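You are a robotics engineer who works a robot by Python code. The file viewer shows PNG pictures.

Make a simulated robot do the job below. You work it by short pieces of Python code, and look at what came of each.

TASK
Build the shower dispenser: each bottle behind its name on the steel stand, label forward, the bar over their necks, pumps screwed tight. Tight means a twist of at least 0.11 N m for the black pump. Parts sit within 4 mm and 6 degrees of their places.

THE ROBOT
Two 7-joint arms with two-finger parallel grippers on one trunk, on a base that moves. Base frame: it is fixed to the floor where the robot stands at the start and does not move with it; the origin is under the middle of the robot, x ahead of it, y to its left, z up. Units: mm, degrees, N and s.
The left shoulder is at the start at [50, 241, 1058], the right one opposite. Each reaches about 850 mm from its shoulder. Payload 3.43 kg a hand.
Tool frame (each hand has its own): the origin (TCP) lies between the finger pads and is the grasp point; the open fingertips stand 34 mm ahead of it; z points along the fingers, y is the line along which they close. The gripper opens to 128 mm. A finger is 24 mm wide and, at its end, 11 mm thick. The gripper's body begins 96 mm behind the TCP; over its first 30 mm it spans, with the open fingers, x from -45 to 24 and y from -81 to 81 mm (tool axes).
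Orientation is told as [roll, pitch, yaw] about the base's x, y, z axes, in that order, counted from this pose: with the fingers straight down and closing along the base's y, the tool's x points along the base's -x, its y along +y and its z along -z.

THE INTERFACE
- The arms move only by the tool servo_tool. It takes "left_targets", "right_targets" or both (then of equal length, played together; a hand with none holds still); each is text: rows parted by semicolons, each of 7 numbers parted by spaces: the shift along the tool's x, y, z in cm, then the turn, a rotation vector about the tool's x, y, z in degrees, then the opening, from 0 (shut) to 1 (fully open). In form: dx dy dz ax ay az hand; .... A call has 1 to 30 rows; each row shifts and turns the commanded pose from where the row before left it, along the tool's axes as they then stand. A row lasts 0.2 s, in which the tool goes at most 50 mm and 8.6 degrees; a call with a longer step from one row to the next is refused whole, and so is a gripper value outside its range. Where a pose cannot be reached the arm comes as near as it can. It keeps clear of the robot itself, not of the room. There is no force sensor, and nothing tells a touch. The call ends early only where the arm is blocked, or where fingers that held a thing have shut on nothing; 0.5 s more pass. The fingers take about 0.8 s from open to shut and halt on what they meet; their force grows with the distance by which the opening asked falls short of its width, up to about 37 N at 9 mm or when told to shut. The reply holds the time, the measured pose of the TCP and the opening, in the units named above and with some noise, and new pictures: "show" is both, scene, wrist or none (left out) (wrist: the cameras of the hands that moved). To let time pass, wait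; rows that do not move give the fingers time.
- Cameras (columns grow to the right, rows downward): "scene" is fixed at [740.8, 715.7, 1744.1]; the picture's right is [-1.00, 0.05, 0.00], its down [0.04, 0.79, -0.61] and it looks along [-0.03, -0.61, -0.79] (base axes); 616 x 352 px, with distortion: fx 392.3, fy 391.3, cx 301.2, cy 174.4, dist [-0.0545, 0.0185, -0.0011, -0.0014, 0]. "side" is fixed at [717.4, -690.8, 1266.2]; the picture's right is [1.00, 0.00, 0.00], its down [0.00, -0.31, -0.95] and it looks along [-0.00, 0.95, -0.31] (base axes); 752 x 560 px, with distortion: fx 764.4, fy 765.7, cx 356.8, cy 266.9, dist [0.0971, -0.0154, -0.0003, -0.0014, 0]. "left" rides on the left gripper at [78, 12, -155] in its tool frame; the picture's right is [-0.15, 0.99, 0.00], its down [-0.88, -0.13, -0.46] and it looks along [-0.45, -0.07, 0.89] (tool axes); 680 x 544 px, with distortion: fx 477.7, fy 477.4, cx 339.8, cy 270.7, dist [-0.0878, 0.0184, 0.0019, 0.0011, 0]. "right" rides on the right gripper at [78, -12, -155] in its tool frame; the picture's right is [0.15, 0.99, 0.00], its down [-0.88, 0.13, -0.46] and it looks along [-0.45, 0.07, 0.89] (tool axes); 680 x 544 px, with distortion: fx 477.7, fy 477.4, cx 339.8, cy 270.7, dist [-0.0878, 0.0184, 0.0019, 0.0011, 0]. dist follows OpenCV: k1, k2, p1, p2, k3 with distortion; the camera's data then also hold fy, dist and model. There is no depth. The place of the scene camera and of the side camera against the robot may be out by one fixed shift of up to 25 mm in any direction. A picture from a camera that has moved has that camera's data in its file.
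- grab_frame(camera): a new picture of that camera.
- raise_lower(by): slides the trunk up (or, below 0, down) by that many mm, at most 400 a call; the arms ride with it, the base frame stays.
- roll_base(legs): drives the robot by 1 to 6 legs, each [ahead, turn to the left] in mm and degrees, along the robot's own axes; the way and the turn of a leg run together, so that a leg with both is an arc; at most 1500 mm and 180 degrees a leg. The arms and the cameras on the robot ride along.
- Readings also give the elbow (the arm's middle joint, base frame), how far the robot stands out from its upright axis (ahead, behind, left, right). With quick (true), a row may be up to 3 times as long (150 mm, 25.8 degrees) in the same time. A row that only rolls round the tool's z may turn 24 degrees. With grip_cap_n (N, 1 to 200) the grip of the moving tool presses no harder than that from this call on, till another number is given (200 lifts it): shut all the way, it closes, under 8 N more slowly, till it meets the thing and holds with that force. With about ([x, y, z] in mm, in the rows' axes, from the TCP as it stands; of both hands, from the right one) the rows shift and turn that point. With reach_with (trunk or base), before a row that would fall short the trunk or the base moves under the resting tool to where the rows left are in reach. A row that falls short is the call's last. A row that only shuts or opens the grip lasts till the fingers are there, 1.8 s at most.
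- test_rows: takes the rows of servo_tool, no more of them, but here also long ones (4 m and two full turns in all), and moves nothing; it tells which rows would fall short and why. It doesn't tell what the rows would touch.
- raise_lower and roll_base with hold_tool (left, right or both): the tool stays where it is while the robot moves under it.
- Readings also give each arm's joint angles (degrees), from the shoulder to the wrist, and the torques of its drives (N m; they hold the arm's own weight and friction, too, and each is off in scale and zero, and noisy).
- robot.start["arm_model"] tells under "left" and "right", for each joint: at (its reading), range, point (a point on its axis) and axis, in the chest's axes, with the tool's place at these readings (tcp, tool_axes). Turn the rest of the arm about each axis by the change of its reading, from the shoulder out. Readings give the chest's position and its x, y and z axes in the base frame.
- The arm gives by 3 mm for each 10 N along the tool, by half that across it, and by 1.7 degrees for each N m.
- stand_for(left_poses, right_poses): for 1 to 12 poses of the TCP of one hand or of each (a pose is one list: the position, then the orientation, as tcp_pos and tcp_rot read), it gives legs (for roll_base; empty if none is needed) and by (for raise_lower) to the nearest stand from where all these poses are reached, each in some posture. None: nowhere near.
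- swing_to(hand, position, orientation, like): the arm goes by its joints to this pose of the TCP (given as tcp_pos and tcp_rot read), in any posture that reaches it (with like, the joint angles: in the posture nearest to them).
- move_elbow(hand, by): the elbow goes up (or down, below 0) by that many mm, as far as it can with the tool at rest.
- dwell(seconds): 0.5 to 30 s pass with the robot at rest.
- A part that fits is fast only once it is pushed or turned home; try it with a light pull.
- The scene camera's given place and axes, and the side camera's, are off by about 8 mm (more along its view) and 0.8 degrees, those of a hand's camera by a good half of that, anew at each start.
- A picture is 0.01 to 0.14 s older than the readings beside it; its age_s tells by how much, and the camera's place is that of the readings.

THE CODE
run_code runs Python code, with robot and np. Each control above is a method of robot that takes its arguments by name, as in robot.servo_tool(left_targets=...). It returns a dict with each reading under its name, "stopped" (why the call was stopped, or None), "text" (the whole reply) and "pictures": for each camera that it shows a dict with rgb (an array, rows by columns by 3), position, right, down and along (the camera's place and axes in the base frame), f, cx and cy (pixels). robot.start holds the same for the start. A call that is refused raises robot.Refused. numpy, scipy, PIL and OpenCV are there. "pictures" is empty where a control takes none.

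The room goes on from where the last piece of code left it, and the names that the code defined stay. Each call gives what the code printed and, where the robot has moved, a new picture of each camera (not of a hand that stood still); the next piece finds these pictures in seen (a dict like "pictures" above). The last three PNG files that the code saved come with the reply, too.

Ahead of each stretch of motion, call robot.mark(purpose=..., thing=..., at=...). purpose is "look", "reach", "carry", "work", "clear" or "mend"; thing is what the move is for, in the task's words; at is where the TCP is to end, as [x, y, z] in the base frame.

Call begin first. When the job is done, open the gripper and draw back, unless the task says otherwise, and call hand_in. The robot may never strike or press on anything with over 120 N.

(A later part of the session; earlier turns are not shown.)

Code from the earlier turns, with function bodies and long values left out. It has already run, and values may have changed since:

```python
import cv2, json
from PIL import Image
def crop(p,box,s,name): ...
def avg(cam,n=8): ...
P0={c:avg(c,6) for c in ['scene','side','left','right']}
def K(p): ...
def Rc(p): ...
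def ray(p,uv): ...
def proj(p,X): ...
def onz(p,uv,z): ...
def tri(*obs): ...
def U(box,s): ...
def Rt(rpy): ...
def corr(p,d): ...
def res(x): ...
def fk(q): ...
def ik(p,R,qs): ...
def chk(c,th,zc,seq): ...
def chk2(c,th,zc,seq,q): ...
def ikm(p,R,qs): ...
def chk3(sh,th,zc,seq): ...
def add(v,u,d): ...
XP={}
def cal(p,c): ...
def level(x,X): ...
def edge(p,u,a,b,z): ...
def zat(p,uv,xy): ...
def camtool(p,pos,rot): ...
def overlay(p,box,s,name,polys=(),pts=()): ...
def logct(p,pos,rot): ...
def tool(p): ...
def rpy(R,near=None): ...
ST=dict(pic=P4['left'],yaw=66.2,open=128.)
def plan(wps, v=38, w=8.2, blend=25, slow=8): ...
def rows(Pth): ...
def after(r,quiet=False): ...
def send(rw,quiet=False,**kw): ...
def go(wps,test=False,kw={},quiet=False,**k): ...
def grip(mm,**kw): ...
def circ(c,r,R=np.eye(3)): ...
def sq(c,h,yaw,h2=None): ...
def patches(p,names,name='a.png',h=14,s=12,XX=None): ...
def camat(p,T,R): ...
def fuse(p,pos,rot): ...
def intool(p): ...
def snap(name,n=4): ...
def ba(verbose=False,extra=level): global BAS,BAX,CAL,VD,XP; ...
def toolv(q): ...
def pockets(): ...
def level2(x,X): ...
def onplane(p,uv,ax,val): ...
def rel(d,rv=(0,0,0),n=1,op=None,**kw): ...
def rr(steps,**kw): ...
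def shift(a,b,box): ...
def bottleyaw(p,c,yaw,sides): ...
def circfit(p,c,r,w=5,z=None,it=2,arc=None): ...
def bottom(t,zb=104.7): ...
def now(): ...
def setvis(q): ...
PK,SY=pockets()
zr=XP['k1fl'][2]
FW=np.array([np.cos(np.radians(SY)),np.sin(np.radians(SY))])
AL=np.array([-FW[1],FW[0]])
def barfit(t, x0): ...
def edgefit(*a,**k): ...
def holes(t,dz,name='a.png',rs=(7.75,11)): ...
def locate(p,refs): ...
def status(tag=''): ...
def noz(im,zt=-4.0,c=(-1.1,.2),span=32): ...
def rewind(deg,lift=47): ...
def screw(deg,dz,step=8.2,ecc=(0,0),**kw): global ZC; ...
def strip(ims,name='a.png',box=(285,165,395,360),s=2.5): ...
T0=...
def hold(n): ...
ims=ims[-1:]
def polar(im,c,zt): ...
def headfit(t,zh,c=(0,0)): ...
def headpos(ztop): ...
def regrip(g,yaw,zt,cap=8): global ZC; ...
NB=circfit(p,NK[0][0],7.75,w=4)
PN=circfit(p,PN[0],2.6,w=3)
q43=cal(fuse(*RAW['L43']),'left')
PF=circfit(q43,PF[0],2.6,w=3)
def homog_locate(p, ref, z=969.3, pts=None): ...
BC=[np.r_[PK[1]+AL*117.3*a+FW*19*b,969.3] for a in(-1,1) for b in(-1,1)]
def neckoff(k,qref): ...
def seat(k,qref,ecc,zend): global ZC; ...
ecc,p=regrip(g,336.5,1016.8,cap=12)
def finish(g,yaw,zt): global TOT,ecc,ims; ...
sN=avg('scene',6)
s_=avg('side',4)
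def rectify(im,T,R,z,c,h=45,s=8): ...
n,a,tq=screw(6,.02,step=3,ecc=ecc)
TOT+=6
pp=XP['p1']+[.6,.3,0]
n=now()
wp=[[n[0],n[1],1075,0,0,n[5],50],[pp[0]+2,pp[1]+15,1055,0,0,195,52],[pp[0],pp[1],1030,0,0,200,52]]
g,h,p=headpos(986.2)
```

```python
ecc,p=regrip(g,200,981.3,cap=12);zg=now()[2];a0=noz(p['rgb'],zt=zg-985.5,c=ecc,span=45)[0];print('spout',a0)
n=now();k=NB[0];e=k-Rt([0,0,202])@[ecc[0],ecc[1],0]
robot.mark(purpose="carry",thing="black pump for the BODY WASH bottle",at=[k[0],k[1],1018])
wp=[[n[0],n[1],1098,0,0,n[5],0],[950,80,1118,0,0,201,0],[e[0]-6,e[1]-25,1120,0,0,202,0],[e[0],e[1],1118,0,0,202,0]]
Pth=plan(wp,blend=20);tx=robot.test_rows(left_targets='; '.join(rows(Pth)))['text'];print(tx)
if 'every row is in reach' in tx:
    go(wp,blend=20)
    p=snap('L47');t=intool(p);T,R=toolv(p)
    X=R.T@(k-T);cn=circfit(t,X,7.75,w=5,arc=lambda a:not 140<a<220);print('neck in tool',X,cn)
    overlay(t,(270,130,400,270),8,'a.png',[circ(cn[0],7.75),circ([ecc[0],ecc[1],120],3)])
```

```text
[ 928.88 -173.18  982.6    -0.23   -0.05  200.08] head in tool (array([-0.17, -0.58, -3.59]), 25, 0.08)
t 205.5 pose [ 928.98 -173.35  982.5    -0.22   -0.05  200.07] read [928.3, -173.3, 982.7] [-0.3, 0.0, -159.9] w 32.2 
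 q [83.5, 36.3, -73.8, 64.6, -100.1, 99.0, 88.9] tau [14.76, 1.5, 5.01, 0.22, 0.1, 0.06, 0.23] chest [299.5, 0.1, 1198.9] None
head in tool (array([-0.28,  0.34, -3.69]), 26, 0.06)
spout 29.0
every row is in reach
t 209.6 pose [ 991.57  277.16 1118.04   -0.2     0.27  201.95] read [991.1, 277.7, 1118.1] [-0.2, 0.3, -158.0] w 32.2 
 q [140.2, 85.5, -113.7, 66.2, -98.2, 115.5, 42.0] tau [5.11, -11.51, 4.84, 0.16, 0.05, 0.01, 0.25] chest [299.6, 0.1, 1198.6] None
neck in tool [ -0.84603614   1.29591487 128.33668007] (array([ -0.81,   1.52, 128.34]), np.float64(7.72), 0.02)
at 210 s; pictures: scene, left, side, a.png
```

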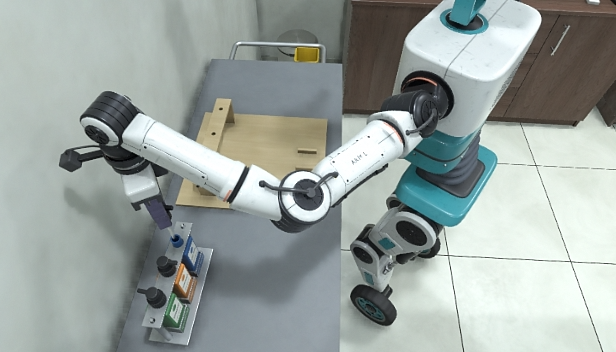

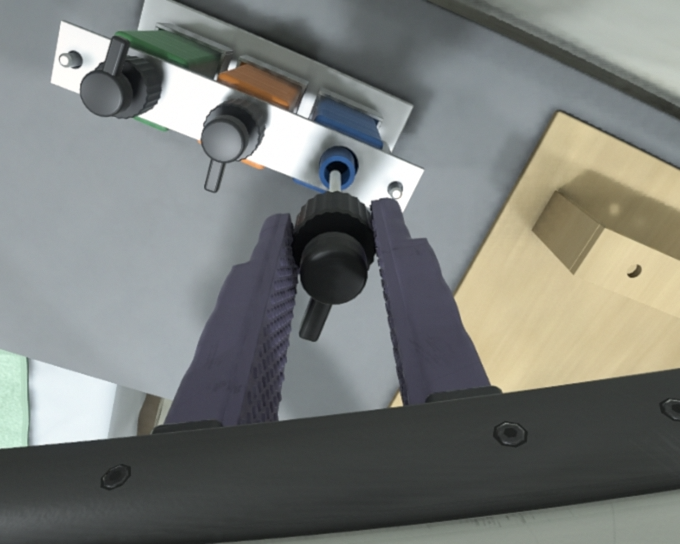

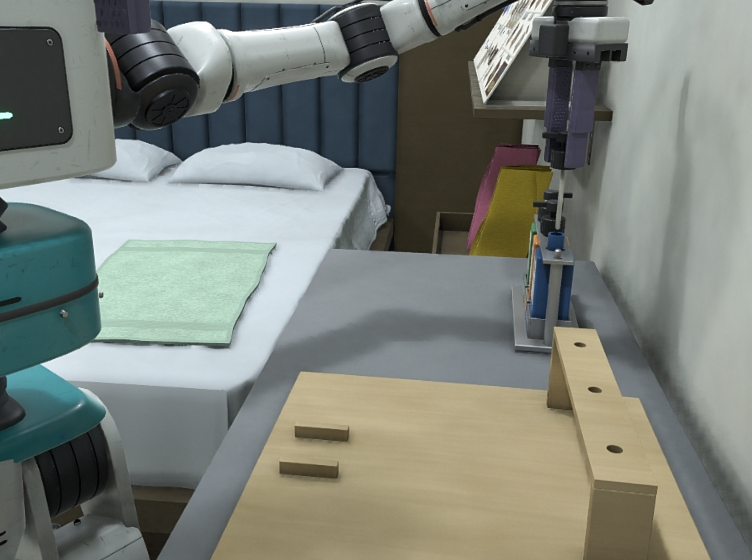

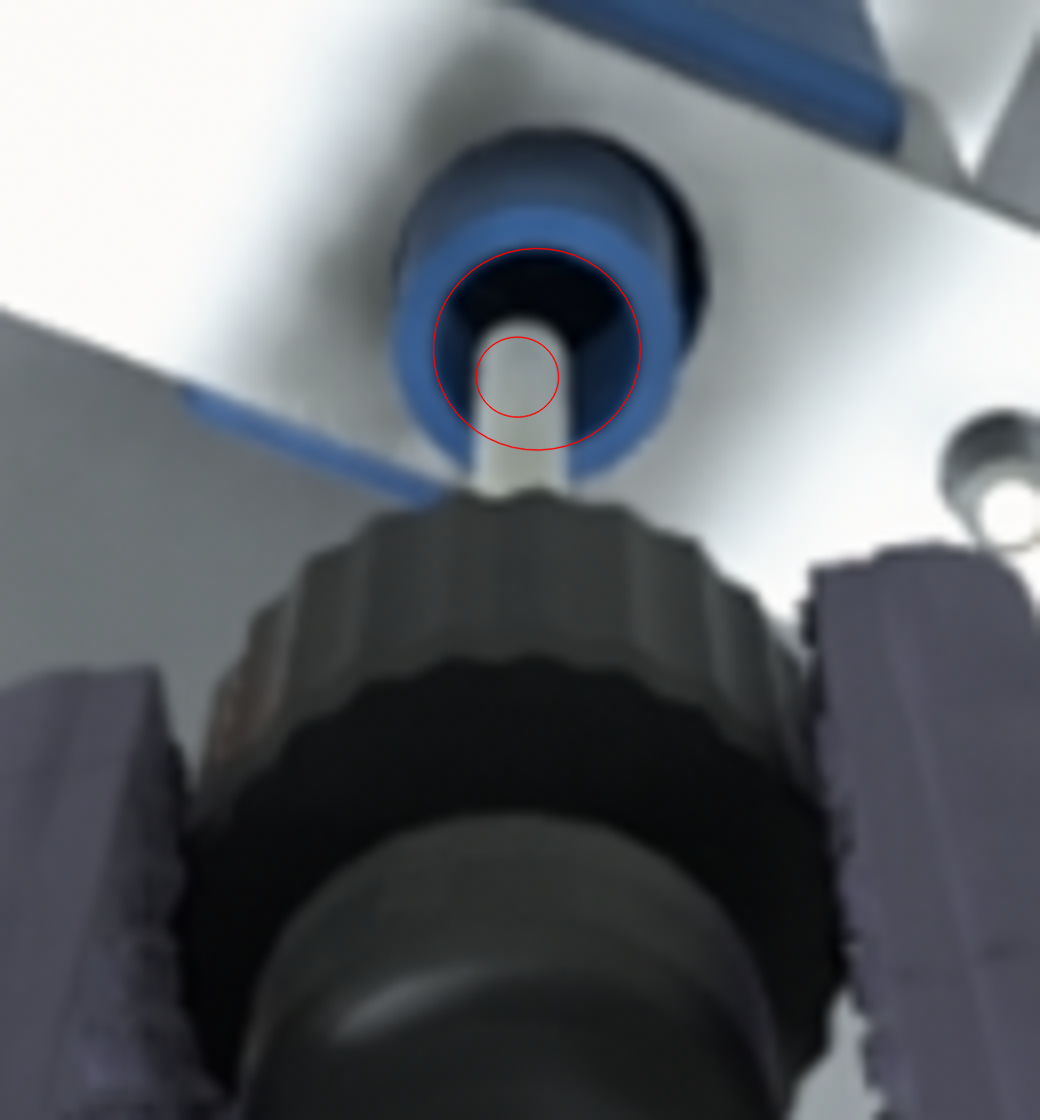

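```python
q47=p;k=T+R@cn[0];ecc=(-.05,.3);e=k-Rt([0,0,202.5])@[ecc[0],ecc[1],0]
go([[e[0],e[1],1108,0,0,202.5,0],[e[0],e[1],1035.5,0,0,202.5,0]],v=22,slow=4,blend=4)
p=snap('L48');t=intool(p);T,R=toolv(p)
def headat(p,c):
    T,R=toolv(p);X=R.T@(np.array(c)-T);h=headfit(intool(p),X[2],X[:2]);return T+R@h[0],h
HO=headat(q47,[*PK[1],1016.6]);print(HO,headat(p,HO[0]))
for c_ in BC: print(proj(p,c_),homog_locate(p,q47,pts=[c_]))
X=R.T@(k+headat(p,HO[0])[0]-HO[0]-T);print('neck in tool',X)
overlay(t,(270,150,450,290),7,'a.png',[circ(X+[0,0,20.4],11),circ([ecc[0],ecc[1],41.2],16.5)])
```

```text
t 211.3 pose [ 991.86  276.42 1034.02    0.19    0.18  202.47] read [991.0, 276.2, 1035.3] [0.2, 0.2, -157.5] w 32.2 
 q [132.1, 92.0, -116.4, 72.6, -96.0, 104.3, 44.7] tau [4.83, -9.64, 5.33, 0.12, 0.08, 0.02, 0.24] chest [299.6, 0.1, 1198.6] None
(array([1002.7350585 ,  340.46818989, 1016.59961578]), (array([ 33.56, -54.2 , 101.81]), 32, 0.1)) (array([1003.20941346,  340.50386557, 1016.59737579]), (array([ 34.93, -54.94,  17.34]), 29, 0.07))
[[411.96021801 279.24302397]] [[0. 0. 0.]]
[[447.82875586 215.59078705]] [[0.6  0.63 0.  ]]
[[-52.28327578  99.75200086]] []
[[-44.98659788  13.81375845]] []
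neck in tool [ 0.10926101  0.28417791 44.32299344]
at 211 s; pictures: scene, left, side, a.png
```

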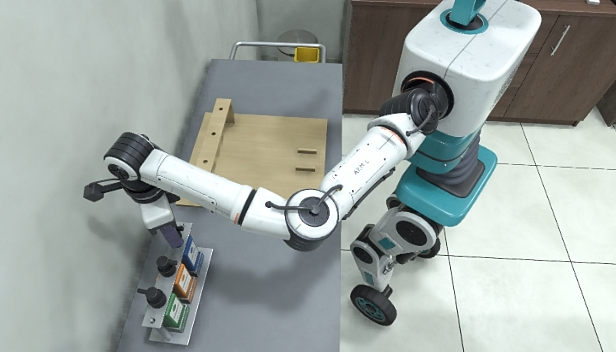

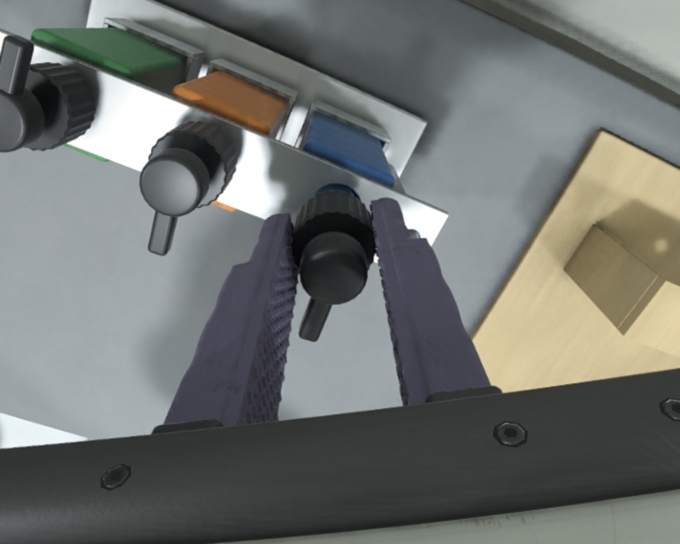

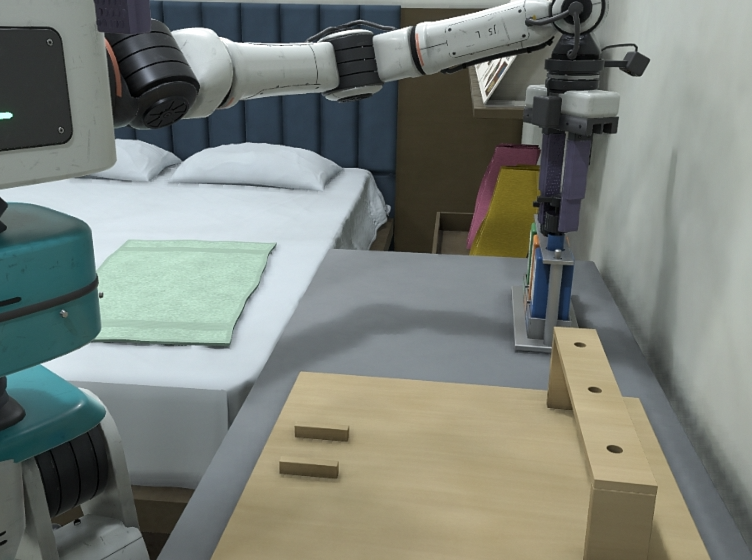

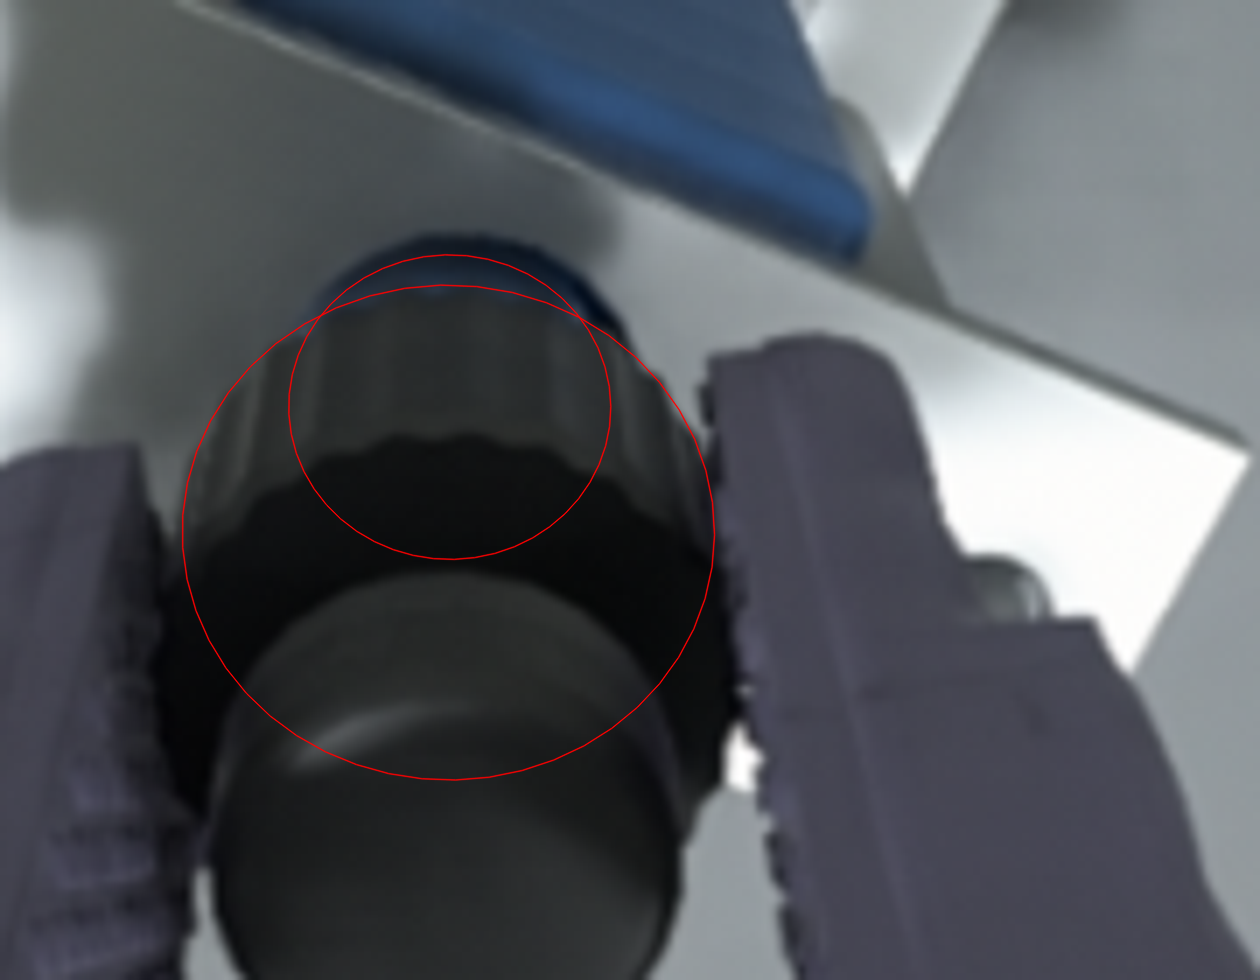

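```python
def neckoff(k,qref):
    p=cal(fuse(avg('left',3),ST['r']['left_tcp_pos'],ST['r']['left_tcp_rot']),'left');T,R=toolv(p)
    D=np.r_[[headat(p,HO[0])[0]-HO[0]],homog_locate(p,qref,pts=[BC[1]])]
    d=D.mean(0) if np.abs(D[0]-D[-1]).max()<1.5 else D[0]
    return R.T@(k+d-T),D
seat(k,q47,np.array(ecc),1016.6)
print(headfit(intool(avg('left',3)),zg-986.2))
s_=avg('side',4);overlay(cal(s_,'side'),(505,160,595,275),9,'b.png',[circ([k[0],k[1],977.4],16.5)])
```

```text
1030.6 [ 991.39  275.79 1033.07    0.3     0.13  202.46] [-0.15  0.05 43.38] [4.5, -9.33, 5.35, -0.05, 0.15, -0.03, 0.24]
(array([-0.16,  0.39, -3.7 ]), 26, 0.07)
at 212 s; pictures: scene, side, b.png
```

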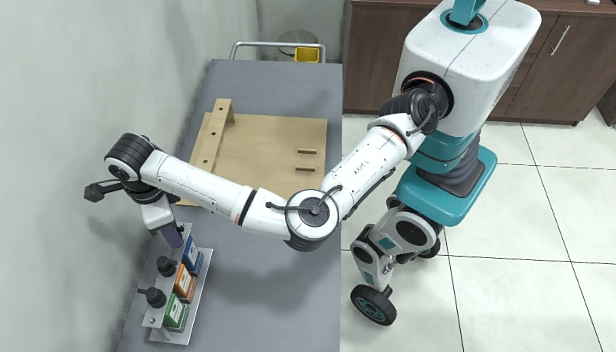

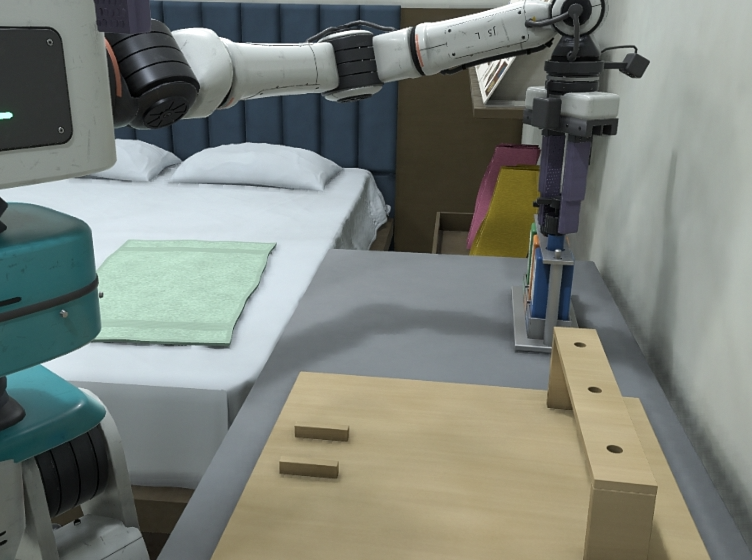

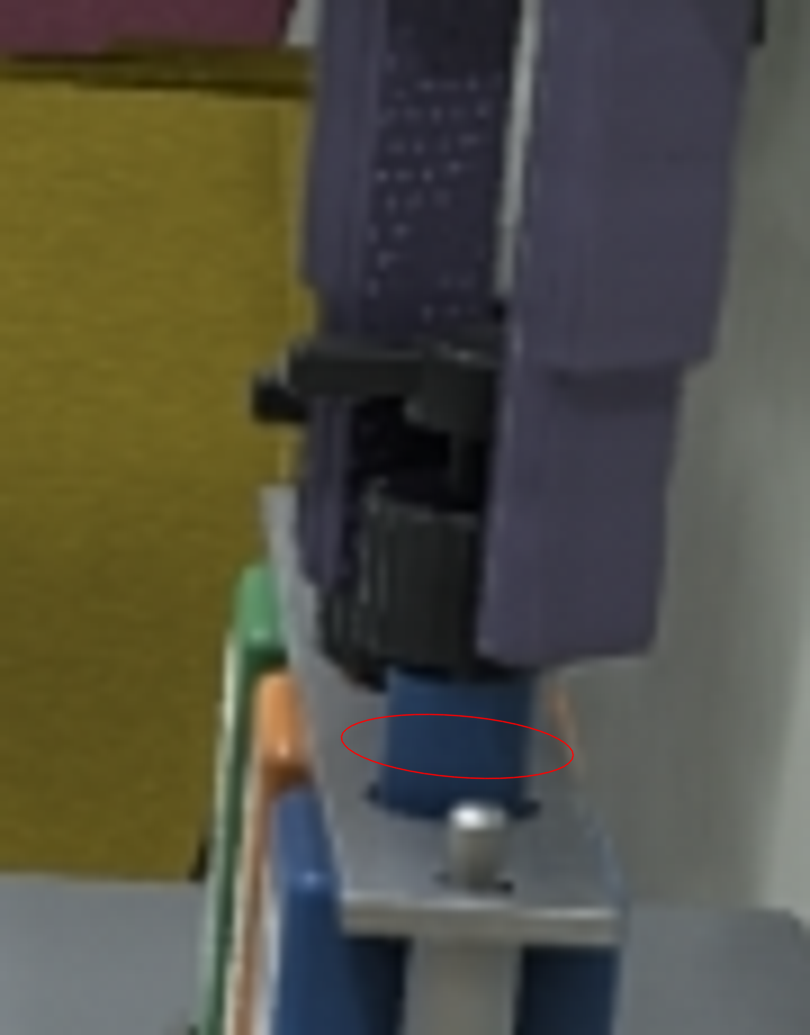

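```python
seat(k,q47,np.array(ecc),1016.8)
print(headfit(intool(avg('left',3)),zg-986.2))
s_=avg('side',4);overlay(cal(s_,'side'),(505,160,595,275),9,'b.png',[circ([k[0],k[1],977.4],16.5)])
```

```text
1029.7 [ 991.64  275.83 1028.59    0.21    0.16  202.51] [ 0.21  0.16 38.89] [4.72, -9.56, 5.0, 0.03, 0.15, 0.0, 0.26]
1026.6 [ 991.73  276.04 1026.12    0.3     0.17  202.48] [ 0.8   0.29 36.43] [4.35, -10.13, 4.94, -0.37, 0.21, -0.02, 0.19]
1023.5 [ 991.27  277.56 1021.91    0.28    0.22  202.45] [ 0.38  1.07 32.22] [4.55, -9.29, 5.12, -0.09, 0.17, 0.03, 0.23]
1020.4 [ 992.17  276.17 1019.21    0.32    0.18  202.49] [ 0.44  0.41 29.51] [4.51, -10.21, 5.1, -0.21, 0.19, -0.03, 0.25]
1017.3 [ 992.42  275.51 1017.67    0.07    0.24  202.4 ] [ 0.28  0.09 27.98] [3.84, -8.38, 4.63, -0.08, 0.2, -0.12, 0.3]
1016.8 [ 992.1   275.64 1017.56    0.05    0.16  202.49] [ 0.06 -0.14 27.86] [3.89, -9.14, 4.28, -0.54, 0.23, -0.37, 0.21]
(array([-0.01,  0.48, -3.7 ]), 26, 0.04)
at 216 s; pictures: scene, left, side, b.png
```

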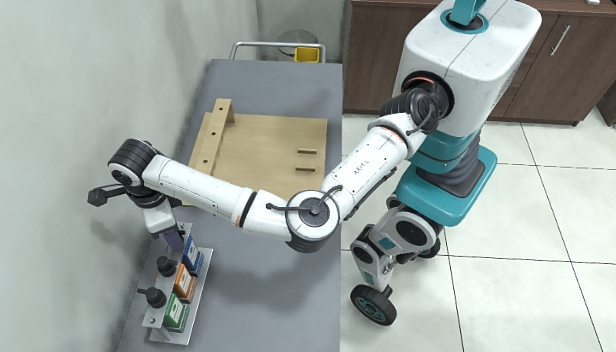

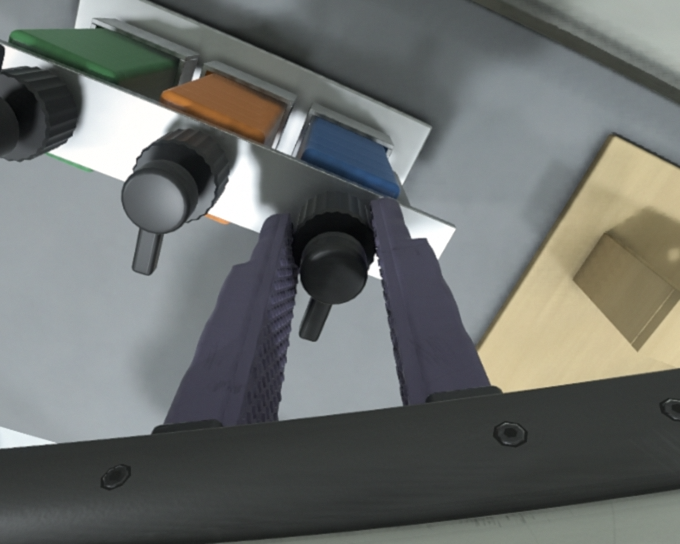

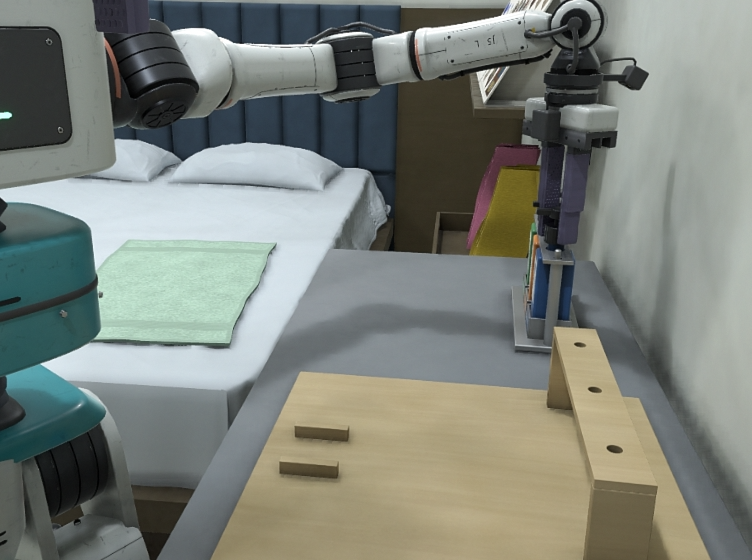

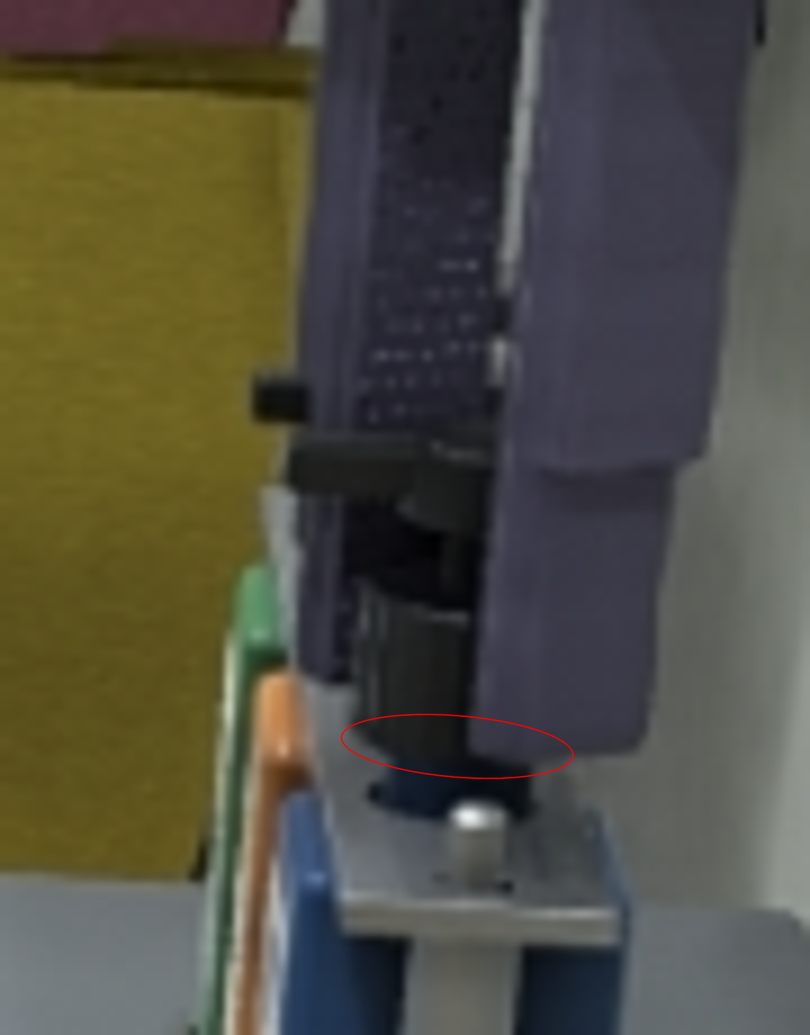

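```python
robot.mark(purpose="work",thing="black pump on the BODY WASH bottle",at=[k[0],k[1],1012])
def rewind(deg,lift=47,op=46):
    m=int(np.ceil((deg-16)/23.5))
    rr([[0,0,-.5,0,0,0,40],[0,0,-2,0,0,0,op],[0,0,-14.5],[0,0,-20],[0,0,-(lift-37)+2,0,0,-8],[0,0,-2,0,0,-8]]+[[0,0,0,0,0,-(deg-16)/m]]*m)
ecc=(0,.2);dg=ST['r']['left_joint angles'][6]+168.5
n,a,tq=screw(dg,dg/120,step=8.5,ecc=ecc);TOT=dg
assert not ST['r']['stopped'] and abs(a-29)<4
rewind(335,lift=48)
g,h,p=headpos(1022.6-TOT/120);print(g,h)
s_=avg('side',4);overlay(cal(s_,'side'),(505,160,595,275),8,'b.png',[circ([k[0],k[1],977.4-TOT/120],16.5)])
assert abs(h[0][:2]).max()<3
ecc,p=regrip(g,now()[5],1017,cap=12);a0=noz(p['rgb'],c=ecc,span=45)[0];print(a0)
dg=ST['r']['left_joint angles'][6]+168.5
n,a,tq=screw(dg,dg/120+.2,step=8.5,ecc=ecc);TOT+=dg
assert not ST['r']['stopped'] and abs(a-a0)<5
sp=n[5]-a;print('spout heading',sp,'turned',TOT)
rewind(sp+180+25-n[5],lift=47)
g,h,p=headpos(1022.6-TOT/120);print(g,h)
s_=avg('side',4);overlay(cal(s_,'side'),(505,160,595,275),8,'c.png',[circ([k[0],k[1],977.4-TOT/120],16.5)])
```

```text
1015.0 t 221.6 [ 992.96  274.94 1015.28   -0.35   -0.03  -10.27] w 32.2 tau [2.92, -5.06, 3.64, -0.17, 0.41, 0.02, 0.18] q7 -168.1 spout (29.0, 5.9)
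t 226.4 pose [ 992.79  276.22 1061.03   -0.09   -0.47  324.59] read [992.8, 275.9, 1061.6] [-0.1, -0.4, -35.4] w 46.4 
 q [96.0, 90.2, -76.1, 70.8, -96.6, 108.3, 166.2] tau [4.81, -1.51, 4.83, -0.08, 0.2, 0.15, 0.16] chest [298.1, 0.6, 1196.6] None
[ 992.72769443  275.80818697 1020.82188031] (array([ 0.14, -0.31, 40.21]), 26, 0.07)
[ 992.91  276.65 1018.12   -0.02    0.08  324.47] head in tool (array([-0.46, -0.47, -2.7 ]), 25, 0.07)
t 229.4 pose [ 992.79  275.49 1017.39    0.      0.11  324.42] read [993.1, 276.1, 1017.9] [0.0, 0.1, -35.6] w 32.5 
 q [90.8, 91.9, -79.8, 72.7, -93.3, 100.6, 167.0] tau [4.68, 0.87, 4.97, -0.36, 0.11, 0.12, 0.25] chest [298.1, 0.5, 1196.6] None
head in tool (array([ 0.44,  0.54, -3.44]), 24, 0.04)
3.0
1014.4 t 238.1 [ 992.19  275.21 1015.13    0.08    0.06  -11.42] w 32.2 tau [3.63, 5.23, 5.0, -0.4, 0.34, 0.03, 0.18] q7 -168.7 spout (2.75, 5.3)
spout heading -14.170812084504117 turned 548.8
t 241.6 pose [ 993.3   274.82 1060.36   -0.12   -0.38  191.34] read [993.1, 275.6, 1060.0] [-0.1, -0.4, -168.7] w 46.5 
 q [71.4, 89.1, -51.0, 69.7, -97.5, 109.3, 32.7] tau [4.96, 6.53, 4.92, 0.26, 0.19, -0.03, 0.23] chest [298.1, 0.5, 1196.6] None
[ 991.95886955  274.63576346 1018.03968625] (array([-1.07,  0.01, 42.33]), 35, 0.05)
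at 242 s; pictures: scene, left, side, b.png, c.png
```

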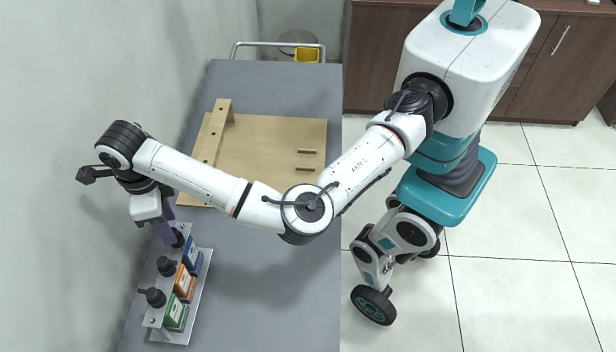

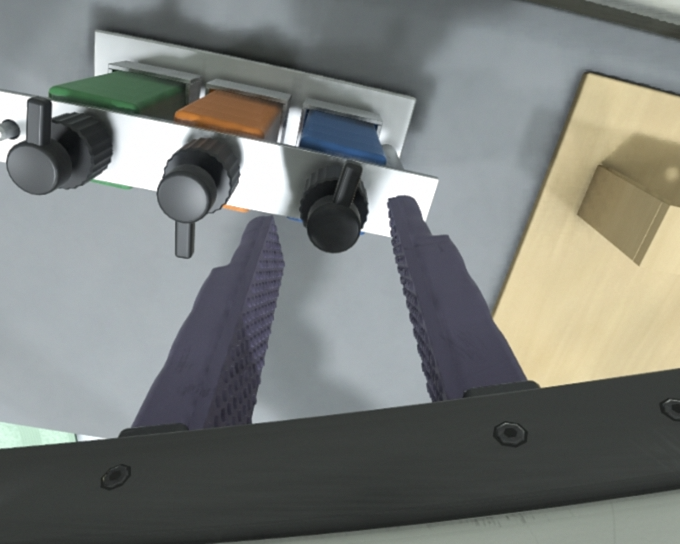

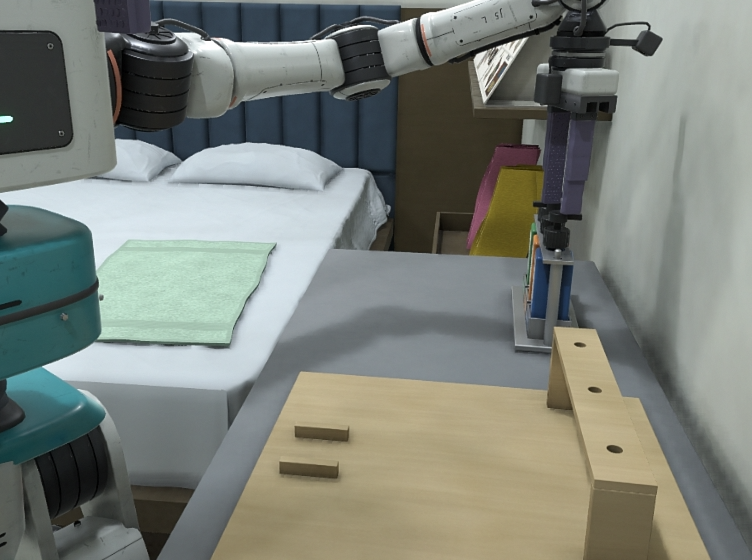

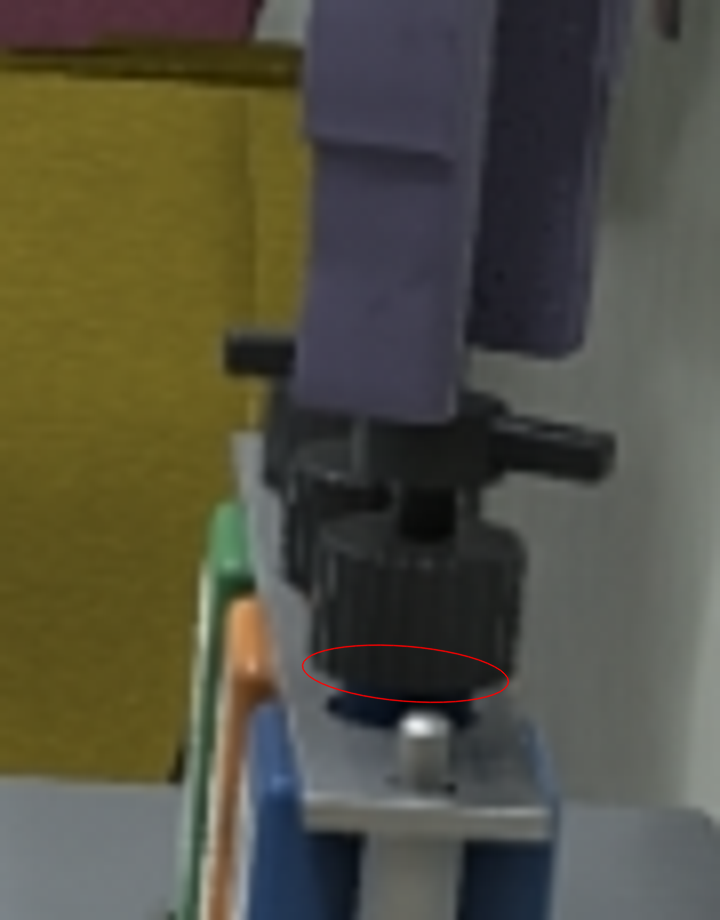

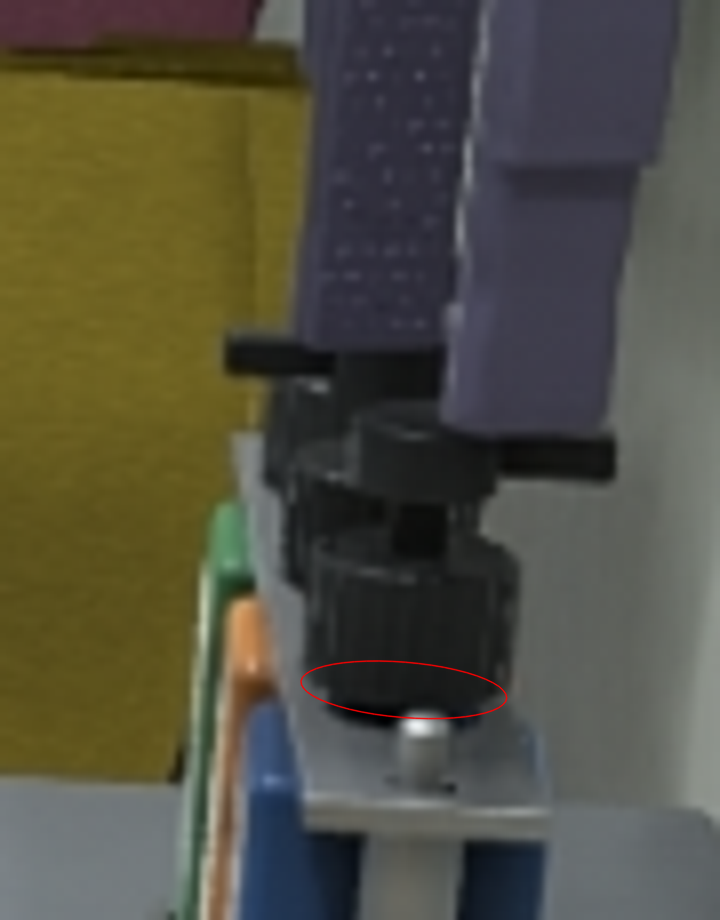

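```python
ecc,p=regrip(g,191,1014.8,cap=15);ims=[p['rgb']]
dg=720-TOT;n,a,tq=screw(dg,dg/120+.2,step=8.5,ecc=ecc);TOT+=dg;ims.append(avg('left',3)['rgb']);tw=[T0-tq]
n,a,tq=screw(7.5,.02,step=2.5,ecc=ecc);TOT+=7.5;ims.append(avg('left',3)['rgb']);tw.append(T0-tq)
print('twist',np.round(tw,2),TOT)
Image.fromarray(np.vstack([polar(i,ecc,-4) for i in ims])).save('b.png')
```

```text
[ 991.37  275.16 1015.54   -0.22    0.13  190.79] head in tool (array([-0.03, -0.78, -2.5 ]), 35, 0.04)
t 244.2 pose [ 991.38  275.16 1015.43   -0.22    0.14  190.79] read [991.1, 274.7, 1015.6] [-0.2, 0.2, -169.2] w 32.0 
 q [65.4, 92.7, -56.5, 73.5, -91.6, 98.8, 33.9] tau [4.79, 7.92, 5.42, -0.46, 0.16, 0.03, 0.23] chest [298.1, 0.5, 1196.6] None
head in tool (array([-0.38,  0.65, -2.61]), 35, 0.07)
1013.8 t 248.8 [ 991.27  274.78 1013.53    0.32   -0.23   19.6 ] w 32.0 tau [4.27, 7.57, 5.38, 0.08, 0.53, 0.19, 0.04] q7 -137.1 spout (-16.25, -0.8)
1013.8 t 249.9 [ 989.93  275.11 1013.47   -0.03   -0.15   12.47] w 32.0 tau [3.9, 7.8, 4.84, 0.29, 0.28, 0.24, 0.03] q7 -144.4 spout (38.0, -0.2)
twist [0.19 0.2 ] 727.5
at 250 s; pictures: scene, left, side, b.png
```

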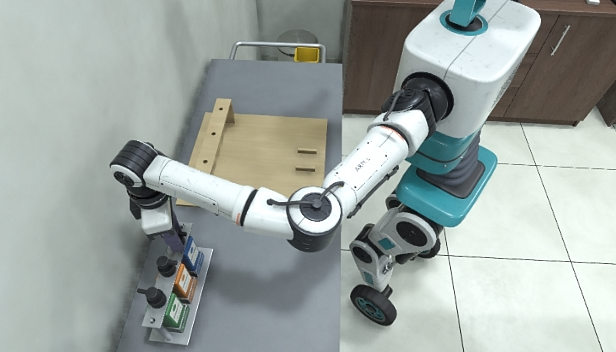

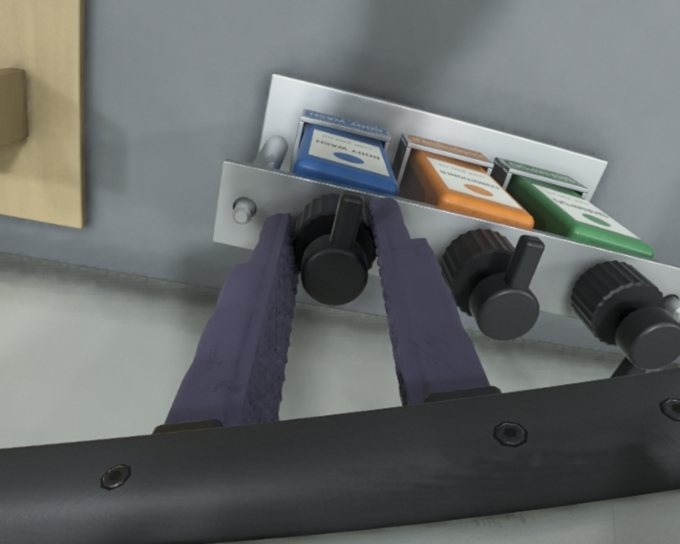

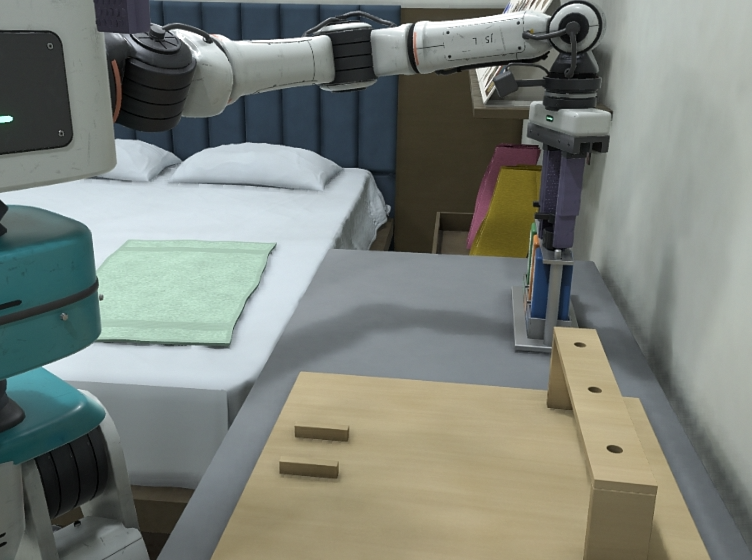

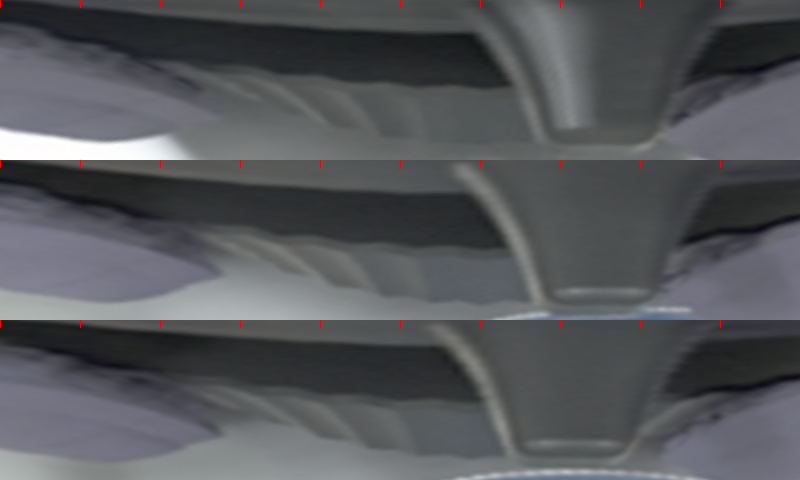

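```python
n=now()
robot.mark(purpose="clear",thing="shower dispenser",at=[880,320,1085])
rr([[0,0,-.3,0,0,0,40],[0,0,-1,0,0,0,46]],quiet=True);n=now()
wp=[[n[0],n[1],1078,0,0,n[5],46],[885,325,1085,0,0,n[5],128]]
Pth=plan(wp,blend=16);tx=robot.test_rows(left_targets='; '.join(rows(Pth)))['text'];print(tx)
go(wp,blend=16)
p=snap('L49',6)
Image.fromarray(p['rgb'][::-1,::-1].copy()).crop((130,110,500,370)).resize((1480,1040),Image.BICUBIC).save('a.png')
s_=avg('side',6);overlay(cal(s_,'side'),(495,175,605,360),6,'b.png',[circ([*kk,1017.5],11.5) for kk in PK])
overlay(p,(190,190,530,430),4,'c.png',[sq([*kk,zr],27.9,SY) for kk in PK]+[sq([*PK[1],969.3],19,SY,117.3)]+[circ([*kk,971.5],16.5) for kk in PK])
```

```text
every row is in reach
t 252.8 pose [ 884.17  325.36 1085.24    0.15    0.1    11.94] read [884.1, 325.3, 1085.8] [0.2, 0.1, 11.9] w 127.8 
 q [65.6, 116.1, -55.1, 94.0, -78.4, 101.8, -143.6] tau [0.5, 6.61, 5.66, -2.11, 0.21, 0.18, 0.2] chest [298.0, 0.6, 1196.5] None
at 253 s; pictures: scene, left, side, a.png, b.png, c.png
```

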